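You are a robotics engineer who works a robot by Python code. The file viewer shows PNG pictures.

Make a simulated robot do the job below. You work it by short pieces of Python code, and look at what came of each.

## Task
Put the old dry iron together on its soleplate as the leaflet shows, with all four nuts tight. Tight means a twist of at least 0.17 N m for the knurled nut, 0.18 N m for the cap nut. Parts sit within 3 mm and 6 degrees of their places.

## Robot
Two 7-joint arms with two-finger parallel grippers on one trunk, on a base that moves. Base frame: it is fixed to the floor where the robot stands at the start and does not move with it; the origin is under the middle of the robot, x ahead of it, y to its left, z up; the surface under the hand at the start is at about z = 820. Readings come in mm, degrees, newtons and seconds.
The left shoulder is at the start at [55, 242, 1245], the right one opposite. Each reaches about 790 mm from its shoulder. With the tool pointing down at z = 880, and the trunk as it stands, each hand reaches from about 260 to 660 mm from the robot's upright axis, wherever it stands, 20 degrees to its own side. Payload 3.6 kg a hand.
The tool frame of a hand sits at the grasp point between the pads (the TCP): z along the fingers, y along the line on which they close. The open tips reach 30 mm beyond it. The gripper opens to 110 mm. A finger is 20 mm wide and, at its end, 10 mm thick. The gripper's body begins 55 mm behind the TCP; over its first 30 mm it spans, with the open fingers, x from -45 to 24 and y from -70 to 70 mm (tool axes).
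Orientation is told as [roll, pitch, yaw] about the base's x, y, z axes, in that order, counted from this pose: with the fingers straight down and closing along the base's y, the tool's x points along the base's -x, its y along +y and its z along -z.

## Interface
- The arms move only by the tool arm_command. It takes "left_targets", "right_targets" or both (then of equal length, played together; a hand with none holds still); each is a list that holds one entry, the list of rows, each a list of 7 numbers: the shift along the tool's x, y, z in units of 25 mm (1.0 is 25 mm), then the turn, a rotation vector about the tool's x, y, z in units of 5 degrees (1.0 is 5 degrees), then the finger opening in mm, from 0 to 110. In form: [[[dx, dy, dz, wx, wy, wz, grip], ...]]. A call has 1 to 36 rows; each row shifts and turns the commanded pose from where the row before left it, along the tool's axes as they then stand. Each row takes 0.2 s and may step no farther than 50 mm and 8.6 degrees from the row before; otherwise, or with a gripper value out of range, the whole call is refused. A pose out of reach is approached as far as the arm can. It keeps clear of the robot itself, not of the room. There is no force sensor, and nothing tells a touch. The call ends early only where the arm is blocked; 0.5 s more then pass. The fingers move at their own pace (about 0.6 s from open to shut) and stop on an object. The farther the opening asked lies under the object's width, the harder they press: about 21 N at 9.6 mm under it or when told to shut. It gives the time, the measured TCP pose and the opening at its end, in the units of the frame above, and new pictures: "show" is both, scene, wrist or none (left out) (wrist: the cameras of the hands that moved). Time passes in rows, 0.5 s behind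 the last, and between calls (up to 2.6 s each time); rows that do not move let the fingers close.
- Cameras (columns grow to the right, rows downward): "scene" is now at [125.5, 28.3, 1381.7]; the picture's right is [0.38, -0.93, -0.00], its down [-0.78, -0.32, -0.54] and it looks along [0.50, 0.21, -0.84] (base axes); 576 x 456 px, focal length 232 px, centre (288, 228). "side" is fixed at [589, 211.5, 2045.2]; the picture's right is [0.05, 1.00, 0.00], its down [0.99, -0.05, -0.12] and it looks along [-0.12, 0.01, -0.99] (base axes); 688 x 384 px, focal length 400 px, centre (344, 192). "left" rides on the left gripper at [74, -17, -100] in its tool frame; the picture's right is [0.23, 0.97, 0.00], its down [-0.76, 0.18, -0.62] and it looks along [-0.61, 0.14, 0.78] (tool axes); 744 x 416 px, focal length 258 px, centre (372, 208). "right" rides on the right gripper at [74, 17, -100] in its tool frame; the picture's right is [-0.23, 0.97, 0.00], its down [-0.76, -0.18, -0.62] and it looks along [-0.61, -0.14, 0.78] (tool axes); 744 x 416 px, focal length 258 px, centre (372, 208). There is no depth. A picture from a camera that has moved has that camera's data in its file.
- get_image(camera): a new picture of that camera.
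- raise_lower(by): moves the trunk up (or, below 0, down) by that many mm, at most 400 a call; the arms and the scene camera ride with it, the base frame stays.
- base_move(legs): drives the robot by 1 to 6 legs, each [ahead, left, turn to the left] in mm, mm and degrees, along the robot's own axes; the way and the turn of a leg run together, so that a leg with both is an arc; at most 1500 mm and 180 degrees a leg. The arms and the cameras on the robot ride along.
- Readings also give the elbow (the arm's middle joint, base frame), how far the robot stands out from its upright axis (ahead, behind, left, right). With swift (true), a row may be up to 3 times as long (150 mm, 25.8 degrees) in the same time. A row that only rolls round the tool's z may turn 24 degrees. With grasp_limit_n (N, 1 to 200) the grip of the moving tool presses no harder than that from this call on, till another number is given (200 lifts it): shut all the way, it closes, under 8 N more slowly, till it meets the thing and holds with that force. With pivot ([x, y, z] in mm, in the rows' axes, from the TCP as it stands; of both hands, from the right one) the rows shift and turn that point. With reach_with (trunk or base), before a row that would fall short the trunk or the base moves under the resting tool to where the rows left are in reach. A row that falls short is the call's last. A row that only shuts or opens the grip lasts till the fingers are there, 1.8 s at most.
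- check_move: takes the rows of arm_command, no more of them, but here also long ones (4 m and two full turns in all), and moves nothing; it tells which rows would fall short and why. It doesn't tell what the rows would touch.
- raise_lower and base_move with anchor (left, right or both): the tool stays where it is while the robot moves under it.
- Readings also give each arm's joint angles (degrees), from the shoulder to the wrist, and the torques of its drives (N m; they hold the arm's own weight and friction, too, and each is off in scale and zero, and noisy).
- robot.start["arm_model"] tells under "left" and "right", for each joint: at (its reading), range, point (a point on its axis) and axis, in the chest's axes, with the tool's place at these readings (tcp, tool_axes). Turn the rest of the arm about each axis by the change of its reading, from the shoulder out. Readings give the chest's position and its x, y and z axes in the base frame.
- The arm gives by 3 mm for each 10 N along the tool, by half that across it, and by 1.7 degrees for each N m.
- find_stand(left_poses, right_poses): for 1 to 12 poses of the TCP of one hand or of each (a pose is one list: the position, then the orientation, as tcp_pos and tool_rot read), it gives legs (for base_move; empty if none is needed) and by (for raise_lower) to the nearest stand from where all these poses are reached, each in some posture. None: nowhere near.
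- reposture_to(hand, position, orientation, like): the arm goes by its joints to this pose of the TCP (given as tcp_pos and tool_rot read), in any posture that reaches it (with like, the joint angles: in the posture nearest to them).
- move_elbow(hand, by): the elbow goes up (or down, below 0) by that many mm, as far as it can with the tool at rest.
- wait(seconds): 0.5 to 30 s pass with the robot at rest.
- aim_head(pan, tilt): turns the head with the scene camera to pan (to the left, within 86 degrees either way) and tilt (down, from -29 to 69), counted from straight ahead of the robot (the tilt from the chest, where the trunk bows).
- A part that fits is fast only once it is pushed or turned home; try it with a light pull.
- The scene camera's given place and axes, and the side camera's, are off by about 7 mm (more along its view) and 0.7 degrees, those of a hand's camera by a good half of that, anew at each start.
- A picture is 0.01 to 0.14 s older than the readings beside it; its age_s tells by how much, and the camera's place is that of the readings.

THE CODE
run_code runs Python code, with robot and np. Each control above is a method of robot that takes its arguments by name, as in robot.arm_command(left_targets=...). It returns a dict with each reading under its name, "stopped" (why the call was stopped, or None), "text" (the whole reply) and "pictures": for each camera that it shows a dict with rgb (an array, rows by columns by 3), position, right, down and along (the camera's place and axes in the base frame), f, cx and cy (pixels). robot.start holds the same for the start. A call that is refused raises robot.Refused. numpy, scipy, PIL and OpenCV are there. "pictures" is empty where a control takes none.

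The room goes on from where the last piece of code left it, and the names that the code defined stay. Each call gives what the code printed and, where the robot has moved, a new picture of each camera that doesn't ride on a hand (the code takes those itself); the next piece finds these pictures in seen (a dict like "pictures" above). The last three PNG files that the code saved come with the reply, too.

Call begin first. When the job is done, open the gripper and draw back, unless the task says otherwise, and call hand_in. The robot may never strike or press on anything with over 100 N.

Request:
begin()

```text
The code runs in /workdir/runs/start0.
t: 0.0
left_tcp_pos: [446.5, 231.8, 1133.2]
left_tool_rot: [0.0, 0.0, 0.0]
left_opening: 110.1
left_joint angles: [105.3, 50.2, -87.8, 108.6, 139.8, -119.8, 100.0]
left_joint torques: [14.11, -1.06, 5.79, -0.54, 0.01, -0.04, -0.19]
left_elbow: [272.1, 464.8, 1282.7]
right_tcp_pos: [393.3, -118.7, 1093.5]
right_tool_rot: [0.0, 0.0, 0.0]
right_opening: 110.3
right_joint angles: [111.5, 34.9, -100.7, 117.5, -109.7, 99.6, -130.0]
right_joint torques: [13.74, 0.62, 7.53, -1.36, -0.06, -0.01, -0.06]
right_elbow: [318.7, -395.7, 1315.7]
trunk travel left (down, up): [-360.0, 403.0]
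robot x, y, heading: [0.2, -1.4, 0.3]
stands out: [501.0, 270.0, 528.0, 462.0]
chest position: [36.2, 0.1, 1248.3]
chest axes: [[0.9951, 0.0, -0.0993], [0.0, 1.0, -0.0001], [0.0993, 0.0001, 0.9951]]
head pan, tilt: [22.2, 57.0]
at 0 s; pictures: scene, side
```

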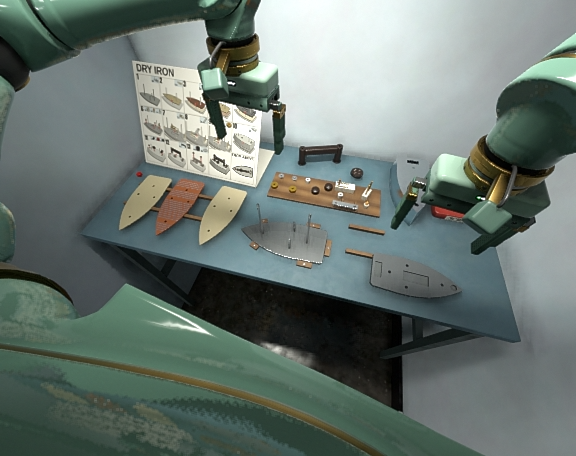

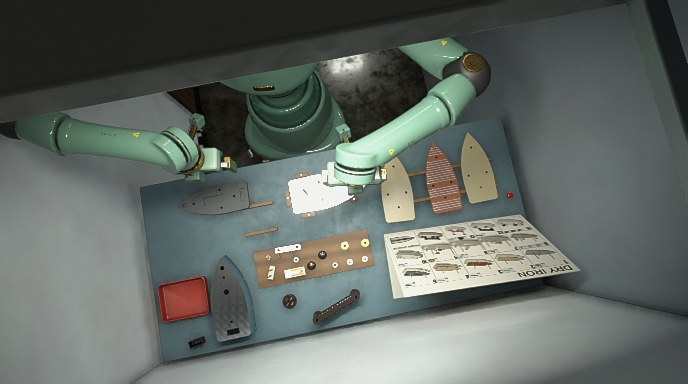

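```python
import numpy as np, cv2, json
from PIL import Image
print(robot.start.keys())
print(json.dumps(robot.start['arm_model'],default=str)[:3000])
def save(img,name,scale=1,crop=None):
    im=Image.fromarray(img)
    if crop: im=im.crop(crop)
    if scale!=1: im=im.resize((int(im.width*scale),int(im.height*scale)),Image.LANCZOS)
    im.save(name)
for c in ['left','right','scene']:
    r=robot.get_image(camera=c)
    p=r['pictures'][c]
    print({k:v for k,v in p.items() if k!='rgb'})
    save(p['rgb'],c+'.png',2)
print(r['text'])
```

```text
dict_keys(['stopped', 'text', 't', 'left_tcp_pos', 'left_tool_rot', 'left_opening', 'left_joint angles', 'left_joint torques', 'left_elbow', 'right_tcp_pos', 'right_tool_rot', 'right_opening', 'right_joint angles', 'right_joint torques', 'right_elbow', 'trunk travel left (down, up)', 'robot x, y, heading', 'stands out', 'chest position', 'chest axes', 'head pan, tilt', 'pictures', 'arm_model'])
{"left": {"at": [105.34, 50.19, -87.79, 108.65, 139.79, -119.84, 100.01], "range": [[-66.0, 170.0], [-23.0, 147.0], [-147.0, 147.0], [2.0, 144.0], [-164.0, 164.0], [-164.0, 164.0], [-172.0, 172.0]], "point": [[19.4, 173.6, 0.2], [19.4, 241.6, 0.2], [77.1, 313.5, 16.1], [233.3, 462.6, 60.2], [302.7, 399.4, 83.1], [399.5, 232.6, 117.1], [405.0, 232.5, 62.4]], "axis": [[0.0, -1.0, -0.0001], [-0.265, -0.0001, 0.9643], [-0.6174, -0.7681, -0.1697], [0.2933, -0.0246, -0.9557], [-0.4942, 0.8518, -0.1736], [-0.8987, 0.1498, 0.4123], [-0.1, 0.0005, 0.995]], "slides": [false, false, false, false, false, false, false], "tcp": [418.5, 232.5, -71.9], "tool_axes": [[-0.995, -0.001, -0.1], [-0.0009, 1.0, -0.0006], [0.1, -0.0005, -0.995]]}, "right": {"at": [111.54, 34.9, -100.72, 117.46, -109.69, 99.56, -129.98], "range": [[-66.0, 170.0], [-23.0, 147.0],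 [-147.0, 147.0], [2.0, 144.0], [-164.0, 164.0], [-164.0, 164.0], [-172.0, 172.0]], "point": [[19.4, -173.7, 0.2], [19.4, -241.8, 0.2], [90.7, -295.3, 28.4], [274.6, -396.8, 95.2], [318.2, -310.6, 93.4], [352.0, -118.9, 72.1], [357.5, -118.9, 17.3]], "axis": [[0.0, -1.0, -0.0001], [0.3676, 0.0001, -0.93], [0.7627, -0.5722, 0.3015], [-0.2622, 0.1526, 0.9529], [0.1729, 0.9789, -0.1092], [-0.611, 0.5561, -0.5634], [0.0989, 0.0, -0.9951]], "slides": [false, false, false, false, false, false, false], "tcp": [370.8, -118.9, -117.0], "tool_axes": [[-0.9951, -0.0004, -0.0989], [-0.0004, 1.0, -0.0001], [0.0989, 0.0, -0.9951]]}}
{'position': array([ 374.3,  213.8, 1233.2]), 'right': array([-0.2266,  0.974 , -0.001 ]), 'down': array([0.7623, 0.178 , 0.6223]), 'along': array([ 0.6063,  0.1402, -0.7828]), 'f': 258.5, 'cx': 372.0, 'cy': 208.0, 'age_s': 0.04}
{'position': array([ 321.8, -100.9, 1194.7]), 'right': array([ 0.2272,  0.9738, -0.0024]), 'down': array([ 0.7622, -0.1764,  0.6228]), 'along': array([ 0.6061, -0.1434, -0.7823]), 'f': 258.5, 'cx': 372.0, 'cy': 208.0, 'age_s': 0.027}
{'position': array([ 125.5,   28.3, 1381.7]), 'right': array([ 3.785e-01, -9.256e-01, -1.000e-04]), 'down': array([-0.7764, -0.3174, -0.5445]), 'along': array([ 0.504 ,  0.2062, -0.8388]), 'f': 231.7, 'cx': 288.0, 'cy': 228.0, 'age_s': 0.013}
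taken
at 0 s; pictures: left.png, right.png, scene.png
```

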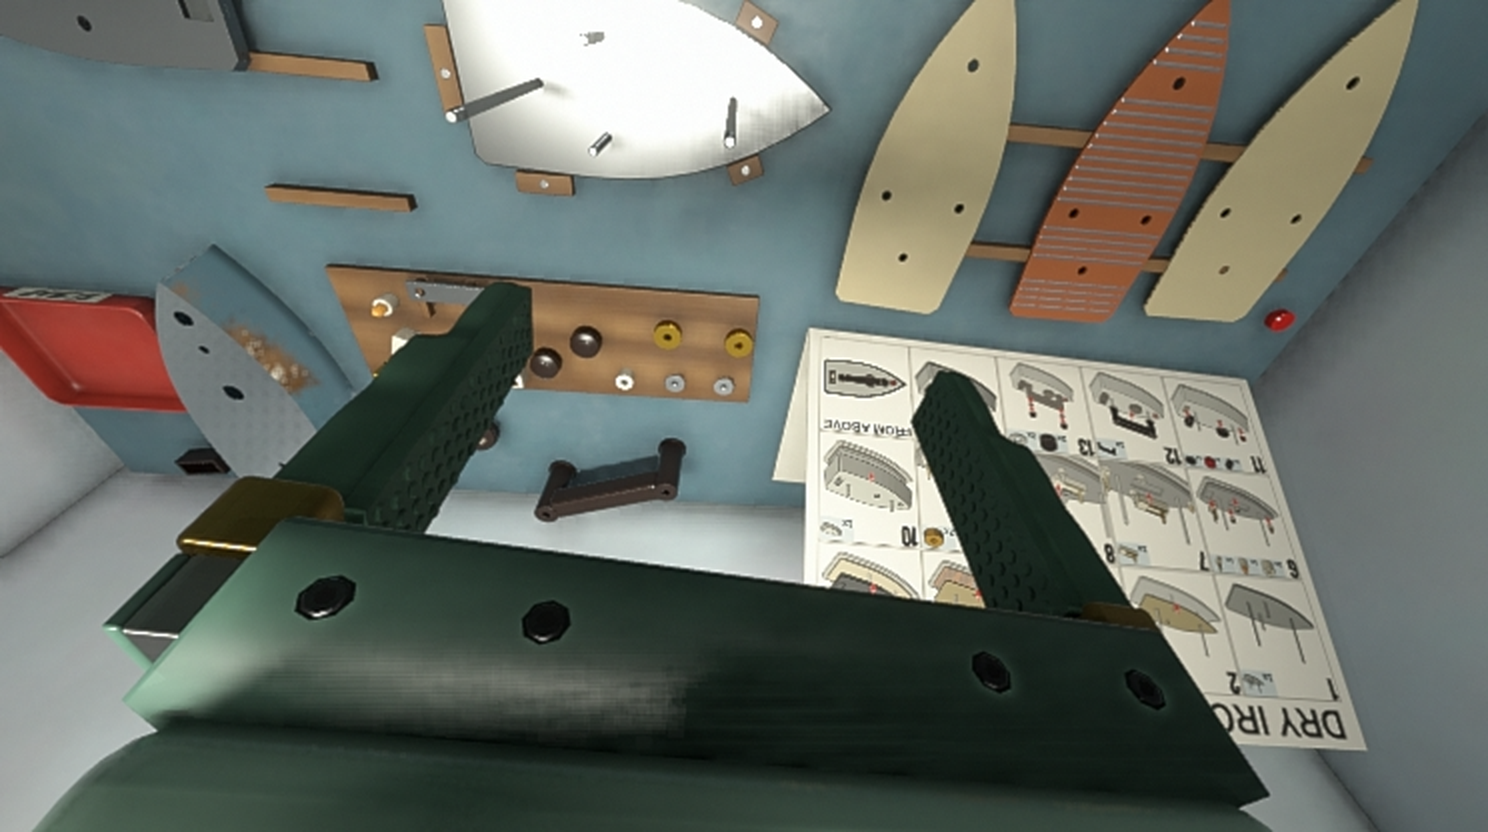

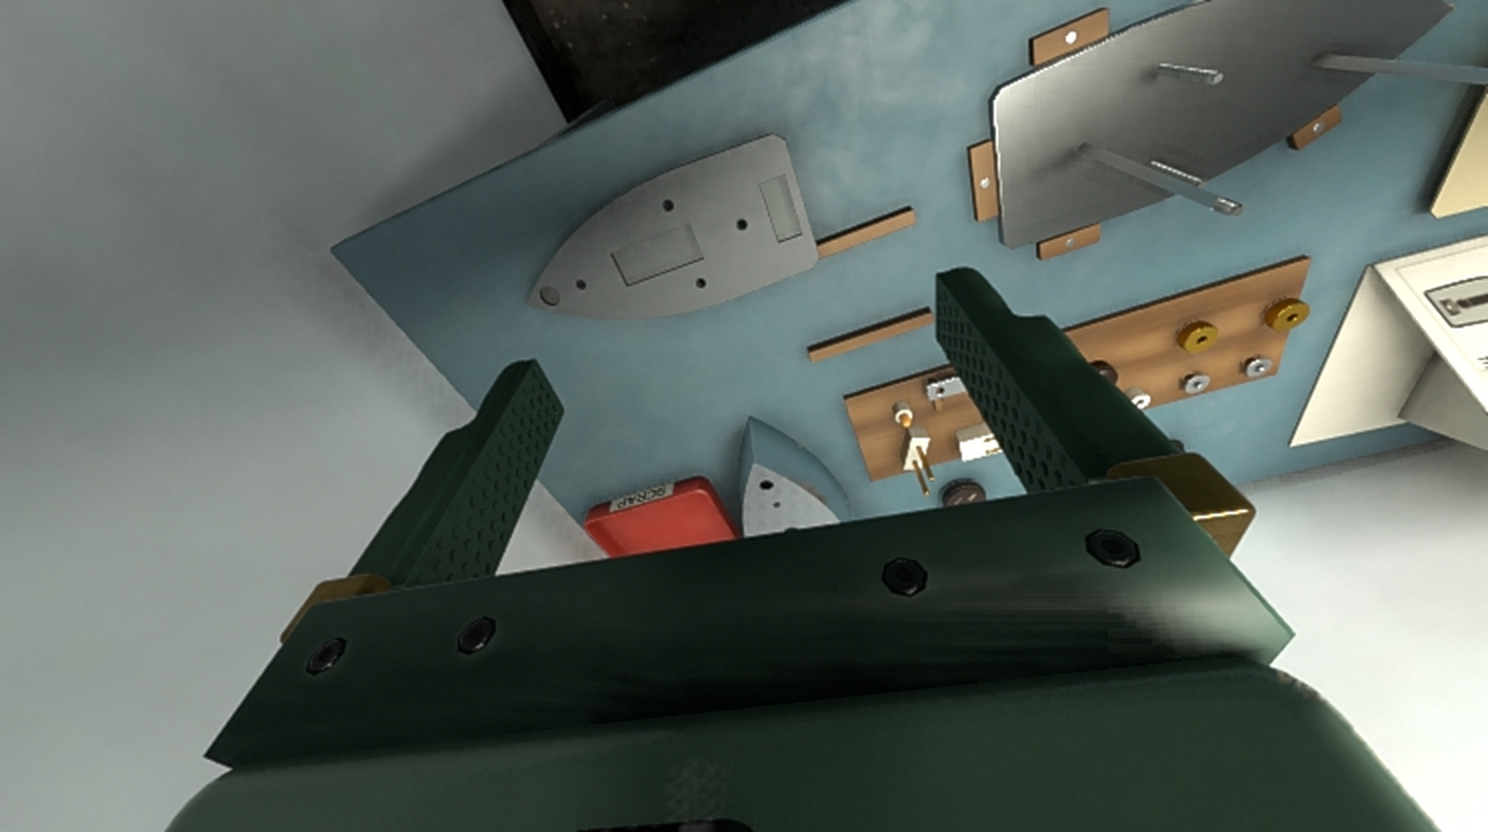

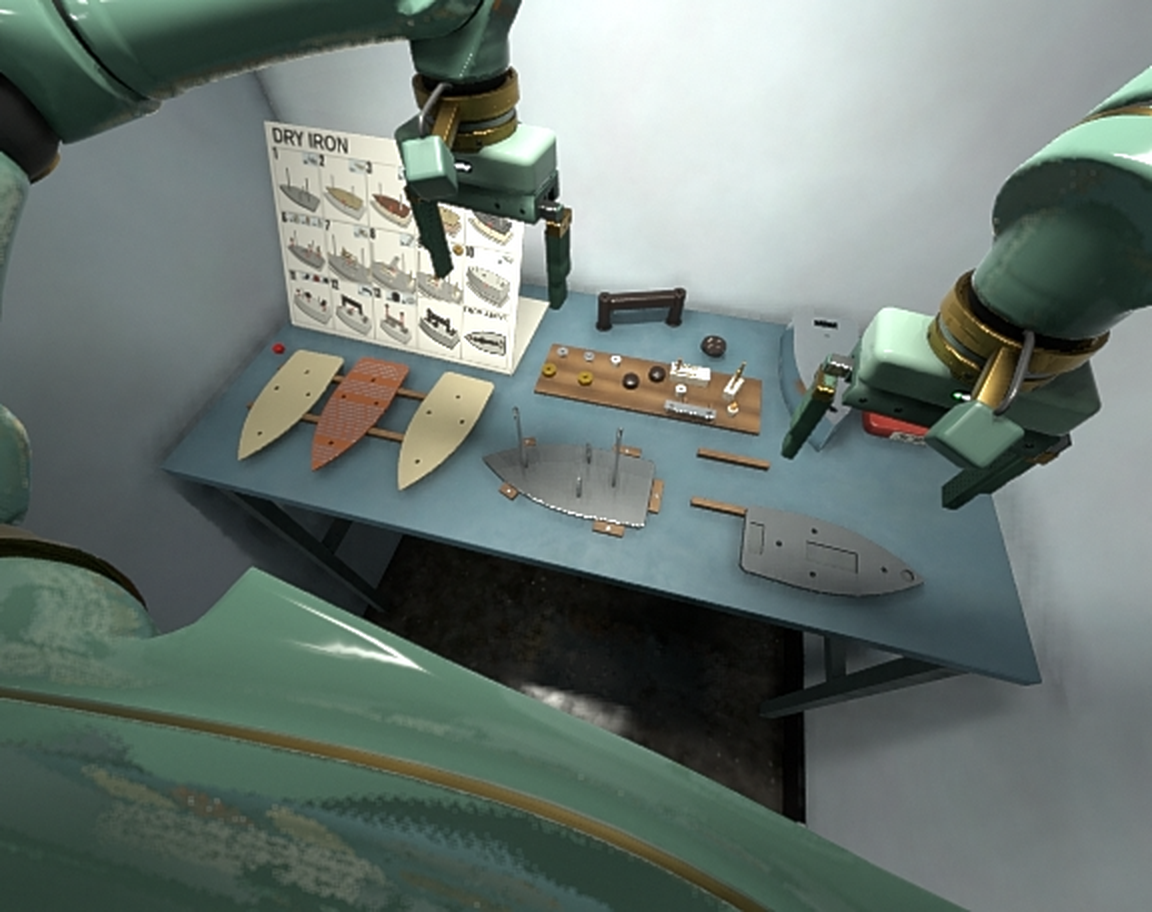

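```python
from scipy.spatial.transform import Rotation as Rot
import time
R0=np.diag([-1.,1,-1])
def rpy2R(rpy): return Rot.from_euler('xyz',rpy,degrees=True).as_matrix()@R0
def R2rpy(R): return Rot.from_matrix(R@R0).as_euler('xyz',degrees=True)
def ray(p,u,v):
    d=p['along']+p['right']*(u-p['cx'])/p['f']+p['down']*(v-p['cy'])/p['f']
    return np.array(p['position'],float),d/np.linalg.norm(d)
def onz(p,u,v,z):
    o,d=ray(p,u,v); return o+d*(z-o[2])/d[2]
def proj(p,X):
    d=np.asarray(X,float)-p['position']
    z=d@p['along']
    return np.stack([p['cx']+p['f']*(d@p['right'])/z,p['cy']+p['f']*(d@p['down'])/z],-1)
def tri(obs):
    A=np.zeros((3,3));b=np.zeros(3)
    for p,u,v in obs:
        o,d=ray(p,u,v);M=np.eye(3)-np.outer(d,d);A+=M;b+=M@o
    X=np.linalg.solve(A,b)
    return X,[np.round(proj(p,X)-[u,v],1) for p,u,v in obs]
def pic(c): return robot.get_image(camera=c)['pictures'][c]
np.set_printoptions(precision=1,suppress=True,linewidth=160)
P0={c:pic(c) for c in ['left','right','scene','side']}
L,Rr,S,D=P0['left'],P0['right'],P0['scene'],P0['side']
print('leaf BR',tri([(L,809/2,328/2),(S,513/2,374/2),(D,385,234),(Rr,1371/2,265/2)]))
print('leaf BL',tri([(L,1248/2,378/2),(S,291/2,323/2),(D,522,215)]))
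print('leaf TL',tri([(L,1366/2,749/2),(S,264/2,121/2),(D,580,270)]))
print('sole tip',tri([(L,829/2,109/2),(S,483/2,458/2),(Rr,1453/2,8/2)]))
print('stud rear top',tri([(L,452/2,117/2),(S,620/2,429/2),(Rr,1235/2,208/2)]))
print('stud front top',tri([(L,730/2,142/2),(S,516/2,409/2)]))
for n,uv in dict(c1=(140,187),c2=(503,118),c3=(163,362),c4=(548,290)).items(): print(n,onz(D,*uv,820))
save(D['rgb'],'side.png',3,(120,100,600,380))
print(robot.start['text'])
```

```text
leaf BR (array([581.3, 329.5, 812.1]), [array([ 3.8, -1.9]), array([-0.5, -0.9]), array([-2.6,  1.6]), array([ 0.1, -0.7])])
leaf BL (array([541.4, 762.8, 807.9]), [array([-0.5, -1. ]), array([-1.2, -0.5]), array([-0.7,  0.9])])
leaf TL (array([ 688.9,  764.7, 1079.7]), [array([-1. , -5.1]), array([-1.5, -2.9]), array([-1.2,  1. ])])
sole tip (array([413. , 286.7, 820.9]), [array([ 2.9, -1.7]), array([ 1.3, -1. ]), array([-1.3, -1. ])])
stud rear top (array([439.9,  95.6, 957.4]), [array([ 5.8, -4.8]), array([ 2.9, -1.6]), array([ 1.4, -0.4])])
stud front top (array([424. , 222.6, 949. ]), [array([ 4.5, -2.9]), array([ 2. , -0.7])])
c1 [ 396.4 -410.1  820. ]
c2 [231.7 730.8 820. ]
c3 [ 918.5 -336.2  820. ]
c4 [767.1 814.8 820. ]
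t: 0.0
left_tcp_pos: [446.5, 231.8, 1133.2]
left_tool_rot: [0.0, 0.0, 0.0]
left_opening: 110.1
left_joint angles: [105.3, 50.2, -87.8, 108.6, 139.8, -119.8, 100.0]
left_joint torques: [14.11, -1.06, 5.79, -0.54, 0.01, -0.04, -0.19]
left_elbow: [272.1, 464.8, 1282.7]
right_tcp_pos: [393.3, -118.7, 1093.5]
right_tool_rot: [0.0, 0.0, 0.0]
right_opening: 110.3
right_joint angles: [111.5, 34.9, -100.7, 117.5, -109.7, 99.6, -130.0]
right_joint torques: [13.74, 0.62, 7.53, -1.36, -0.06, -0.01, -0.06]
right_elbow: [318.7, -395.7, 1315.7]
trunk travel left (down, up): [-360.0, 403.0]
robot x, y, heading: [0.2, -1.4, 0.3]
stands out: [501.0, 270.0, 528.0, 462.0]
chest position: [36.2, 0.1, 1248.3]
chest axes: [[0.9951, 0.0, -0.0993], [0.0, 1.0, -0.0001], [0.0993, 0.0001, 0.9951]]
head pan, tilt: [22.2, 57.0]
at 0 s; pictures: side.png
```

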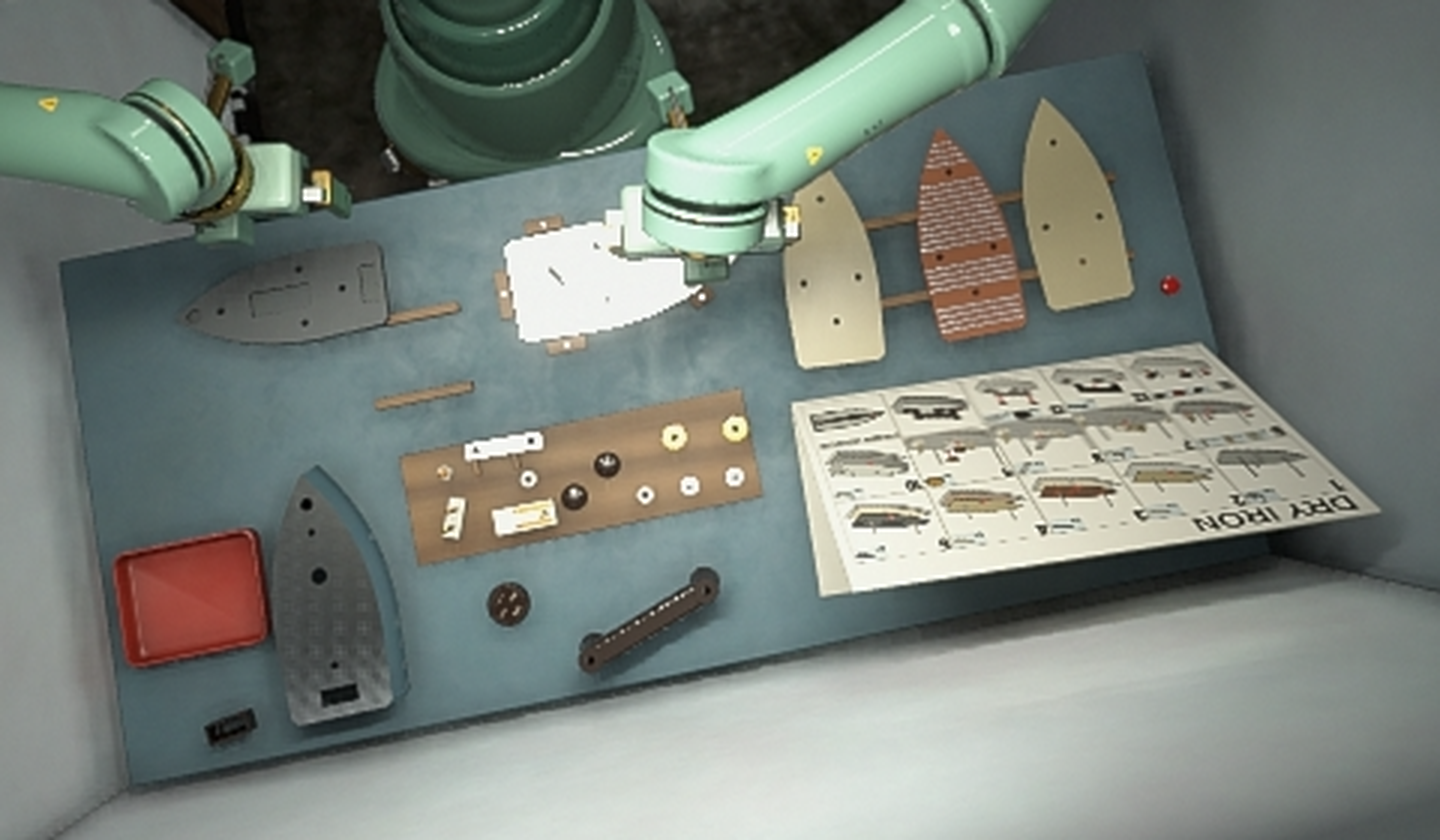

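```python
ST=dict(robot.start)
GR={'left':110.,'right':110.}
def upd(r):
    global ST
    for k,v in r.items():
        if k not in('pictures',): ST[k]=v
    return r
def pose(h): return np.array(ST[h+'_tcp_pos'],float),rpy2R(ST[h+'_tool_rot'])
def mkrows(p,R,wps,g0,v=40,w=8):
    # wps: list of (pos,R,grip[,v]) absolute
    rows=[]
    for wp in wps:
        p1,R1,g=wp[:3]; vv=wp[3] if len(wp)>3 else v
        p1=p if p1 is None else np.array(p1,float); R1=R if R1 is None else R1; g=g0 if g is None else g
        rv=Rot.from_matrix(R.T@R1).as_rotvec()
        ang=np.degrees(np.linalg.norm(rv))
        n=max(1,int(np.ceil(max(np.linalg.norm(p1-p)/vv,ang/w)-1e-6)))
        dp=(p1-p)/n; dR=Rot.from_rotvec(rv/n).as_matrix()
        for i in range(n):
            rows.append([*(R.T@dp/25),*(np.degrees(rv/n)/5),float(g)])
            R=R@dR
        p=p1;R=R1;g0=g
    return [[float(x) for x in r] for r in rows],p,R,g0
def st(h):
    print(h,'t',ST['t'],'pos',np.array(ST[h+'_tcp_pos']),'rot',np.array(ST[h+'_tool_rot']),'open',ST[h+'_opening'],'q',np.array(ST[h+'_joint angles']),'stopped',ST['stopped'])
def chk(h,wps,v=100,w=20):
    p,R=pose(h); rows,*_=mkrows(p,R,wps,GR[h],v,w)
    r=robot.check_move(**{h+'_targets':[rows]}); print(r['text']); return r
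def go(h,wps,v=40,w=8,quiet=False,**kw):
    p,R=pose(h); rows,p1,R1,g=mkrows(p,R,wps,GR[h],v,w)
    for i in range(0,len(rows),36):
        r=upd(robot.arm_command(**{h+'_targets':[rows[i:i+36]]},**kw))
        if r['stopped']: print('STOPPED',r['stopped']); break
    GR[h]=g
    if not quiet: st(h); print('  err',pose(h)[0]-p1)
    return r
BR=np.array([581.3,329.5,818]);BL=np.array([541.4,762.8,818]);
LU=(BR-BL)/np.linalg.norm(BR-BL)
LV=np.array([147.5,2,271.8]);LV-=LU*(LV@LU);LV/=np.linalg.norm(LV)
LN=np.cross(LU,LV);print(LU,LV,LN)
CAM={'left':np.array([74,-17,-100.]),'right':np.array([74,17,-100.])}
Rl=rpy2R([0,-42,5]); print(Rl[:,2])
c=BL+LU*217+LV*140
campos=c+LN*290
tp=campos-Rl@CAM['left'];print(tp)
r=chk('left',[(tp,Rl,110)])
```

```text
[ 0.1 -1.   0. ] [0.5 0.  0.9] [-0.9 -0.1  0.5]
[ 0.7  0.1 -0.7]
[ 493.6  557.  1054.3]
every row is in reach
at 0 s; pictures: scene, side
```

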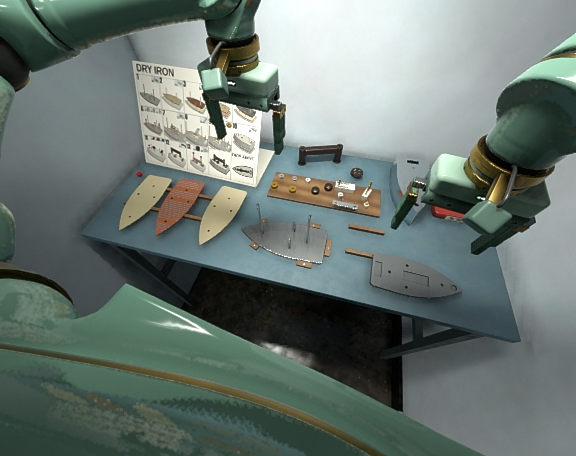

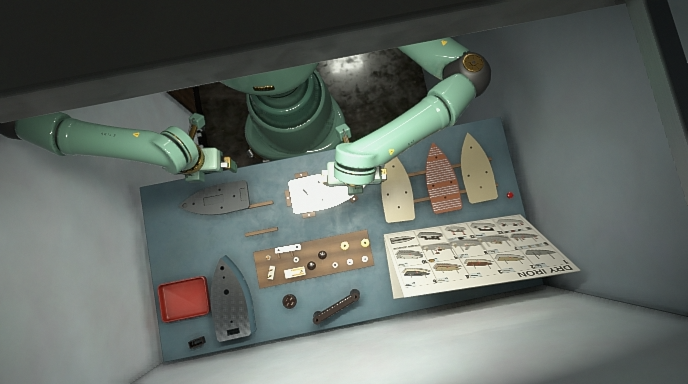

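```python
np.set_printoptions(precision=2,suppress=True,linewidth=160)
r=go('left',[(tp,Rl,110)],v=30)
p=pic('left')
def rect(p,O,U,V,u0,u1,v0,v1,s):
    us=np.arange(u0,u1,1/s);vs=np.arange(v1,v0,-1/s)
    X=O+us[None,:,None]*U+vs[:,None,None]*V
    uv=proj(p,X).astype(np.float32)
    return cv2.remap(p['rgb'],uv[...,0]-0.5,uv[...,1]-0.5,cv2.INTER_LANCZOS4)
save(p['rgb'][::-1,::-1].copy(),'a.png',2)
save(rect(p,BL,LU,LV,-20,460,-20,330,3),'b.png')
PL1=p
```

```text
left t 2.9 pos [ 492.6  557.4 1055.9] rot [  0.1 -42.2   5. ] open 110.1 q [ 75.7  91.  -79.   98.6  88.1 -47.   31.7] stopped None
  err [-1.02  0.4   1.56]
at 3 s; pictures: scene, side, a.png, b.png
```

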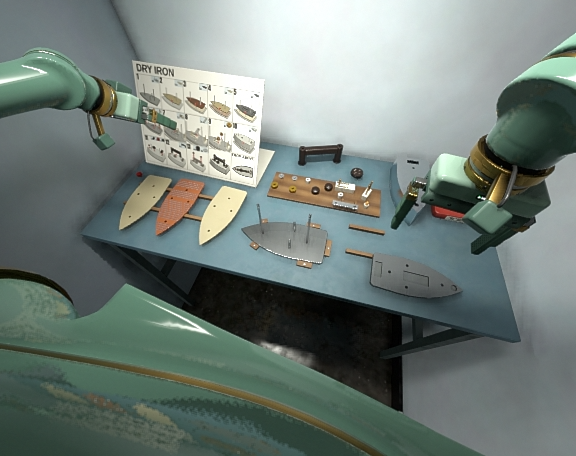

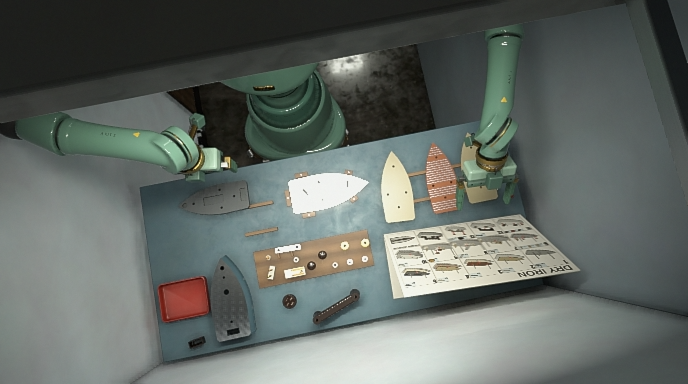

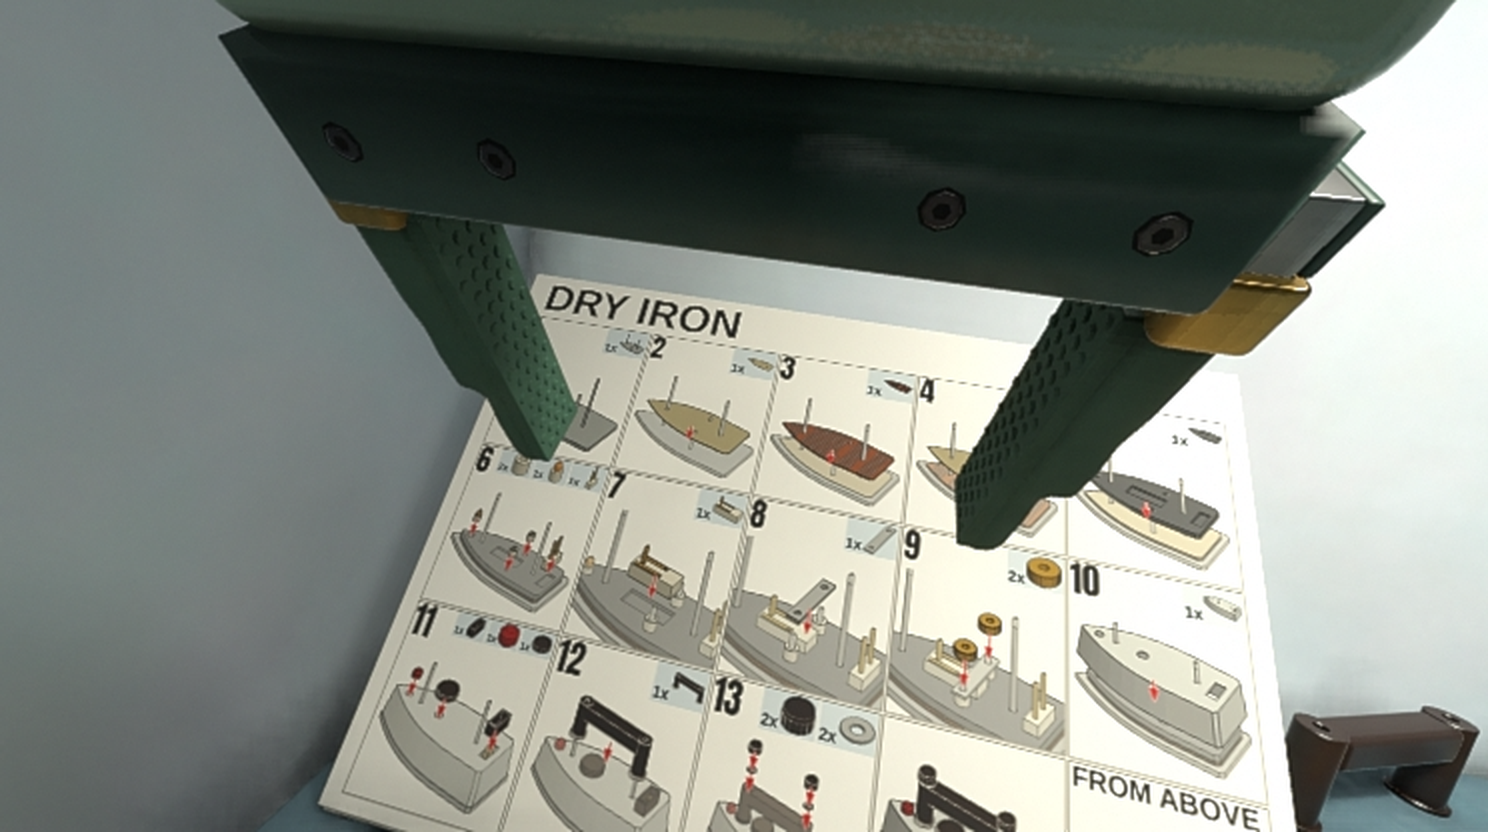

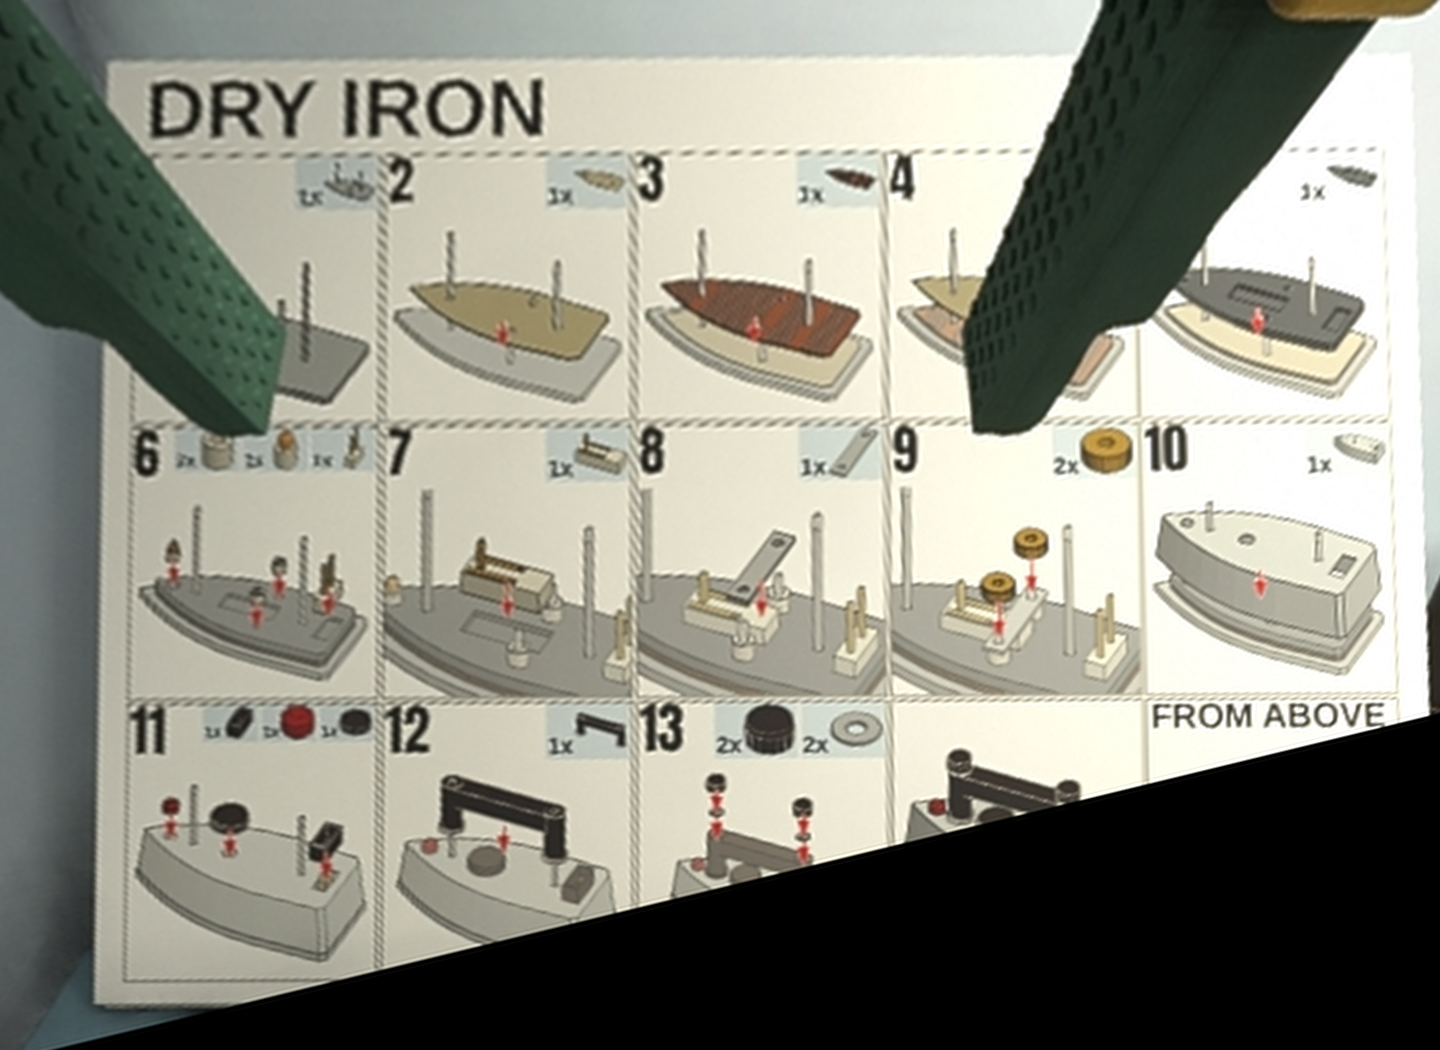

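```python
LP={}
Rl=rpy2R([0,-50,5])
for (u,v) in [(360,233),(234,233),(110,233),(110,143),(234,143),(360,143),(360,55),(234,55),(110,55)]:
    c=BL+LU*u+LV*v
    tp=c+LN*190-Rl@CAM['left']
    r=go('left',[(tp,Rl,110)],v=30)
    if r['stopped']: break
    LP[(u,v)]=pic('left')
for i,v in enumerate([233,143,55]):
    ims=[rect(LP[(u,v)],BL,LU,LV,u-95,u+95,v-55,v+55,6) for u in (110,234,360)]
    save(np.vstack(ims),f'row{i}.png')
```

```text
left t 5.0 pos [ 642.1  426.4 1104.1] rot [ -0.1 -49.6   5. ] open 110.1 q [ 84.4  62.7 -77.4  87.5  71.7 -58.7  54.9] stopped None
  err [ 1.46 -0.52 -1.65]
left t 6.5 pos [ 628.7  553.6 1105.5] rot [  0.2 -50.    4.7] open 110.1 q [ 81.9  68.4 -73.1  71.3  89.1 -49.7  23.2] stopped None
  err [-0.38  1.21 -0.25]
left t 8.1 pos [ 614.7  675.7 1105.3] rot [ -0.4 -50.5   5.5] open 110.1 q [ 83.5  61.7 -65.9  35.7 114.4 -55.1 -16.6] stopped None
  err [-3.01 -0.16 -0.45]
left t 9.2 pos [ 575.8  670.4 1024.8] rot [  0.1 -49.9   5.1] open 110.1 q [ 66.6  70.  -64.9  50.2 116.6 -40.9 -18.3] stopped None
  err [ 0.74 -1.54 -1.8 ]
left t 10.7 pos [ 586.4  549.1 1028.9] rot [  0.2 -49.9   4.7] open 110.1 q [ 69.7  74.9 -74.5  81.   78.2 -36.1  29.8] stopped None
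  err [-0.03  0.64  2.3 ]
left t 12.2 pos [ 599.6  423.7 1024.9] rot [  0.1 -49.9   4.7] open 110.1 q [ 71.2  67.8 -75.7  96.5  56.5 -51.3  64.6] stopped None
  err [ 1.61  0.71 -1.7 ]
left t 13.1 pos [554.1 420.1 950.1] rot [ -0.5 -50.1   5.8] open 110.1 q [ 58.3  70.4 -75.7 101.1  37.3 -44.8  78.7] stopped None
  err [-2.19  0.95  0.9 ]
left t 14.7 pos [546.9 546.1 951.5] rot [  0.2 -49.7   4.7] open 110.1 q [ 62.6  77.4 -81.4  84.7  59.7 -22.2  43.2] stopped None
  err [2.17 1.48 2.3 ]
left t 16.3 pos [531.7 666.6 947.9] rot [  0.2 -50.2   4.6] open 110.1 q [ 56.5  74.4 -73.3  56.5 134.  -24.2 -36.3] stopped None
  err [-1.66 -1.5  -1.3 ]
at 16 s; pictures: scene, side, row0.png, row1.png, row2.png
```

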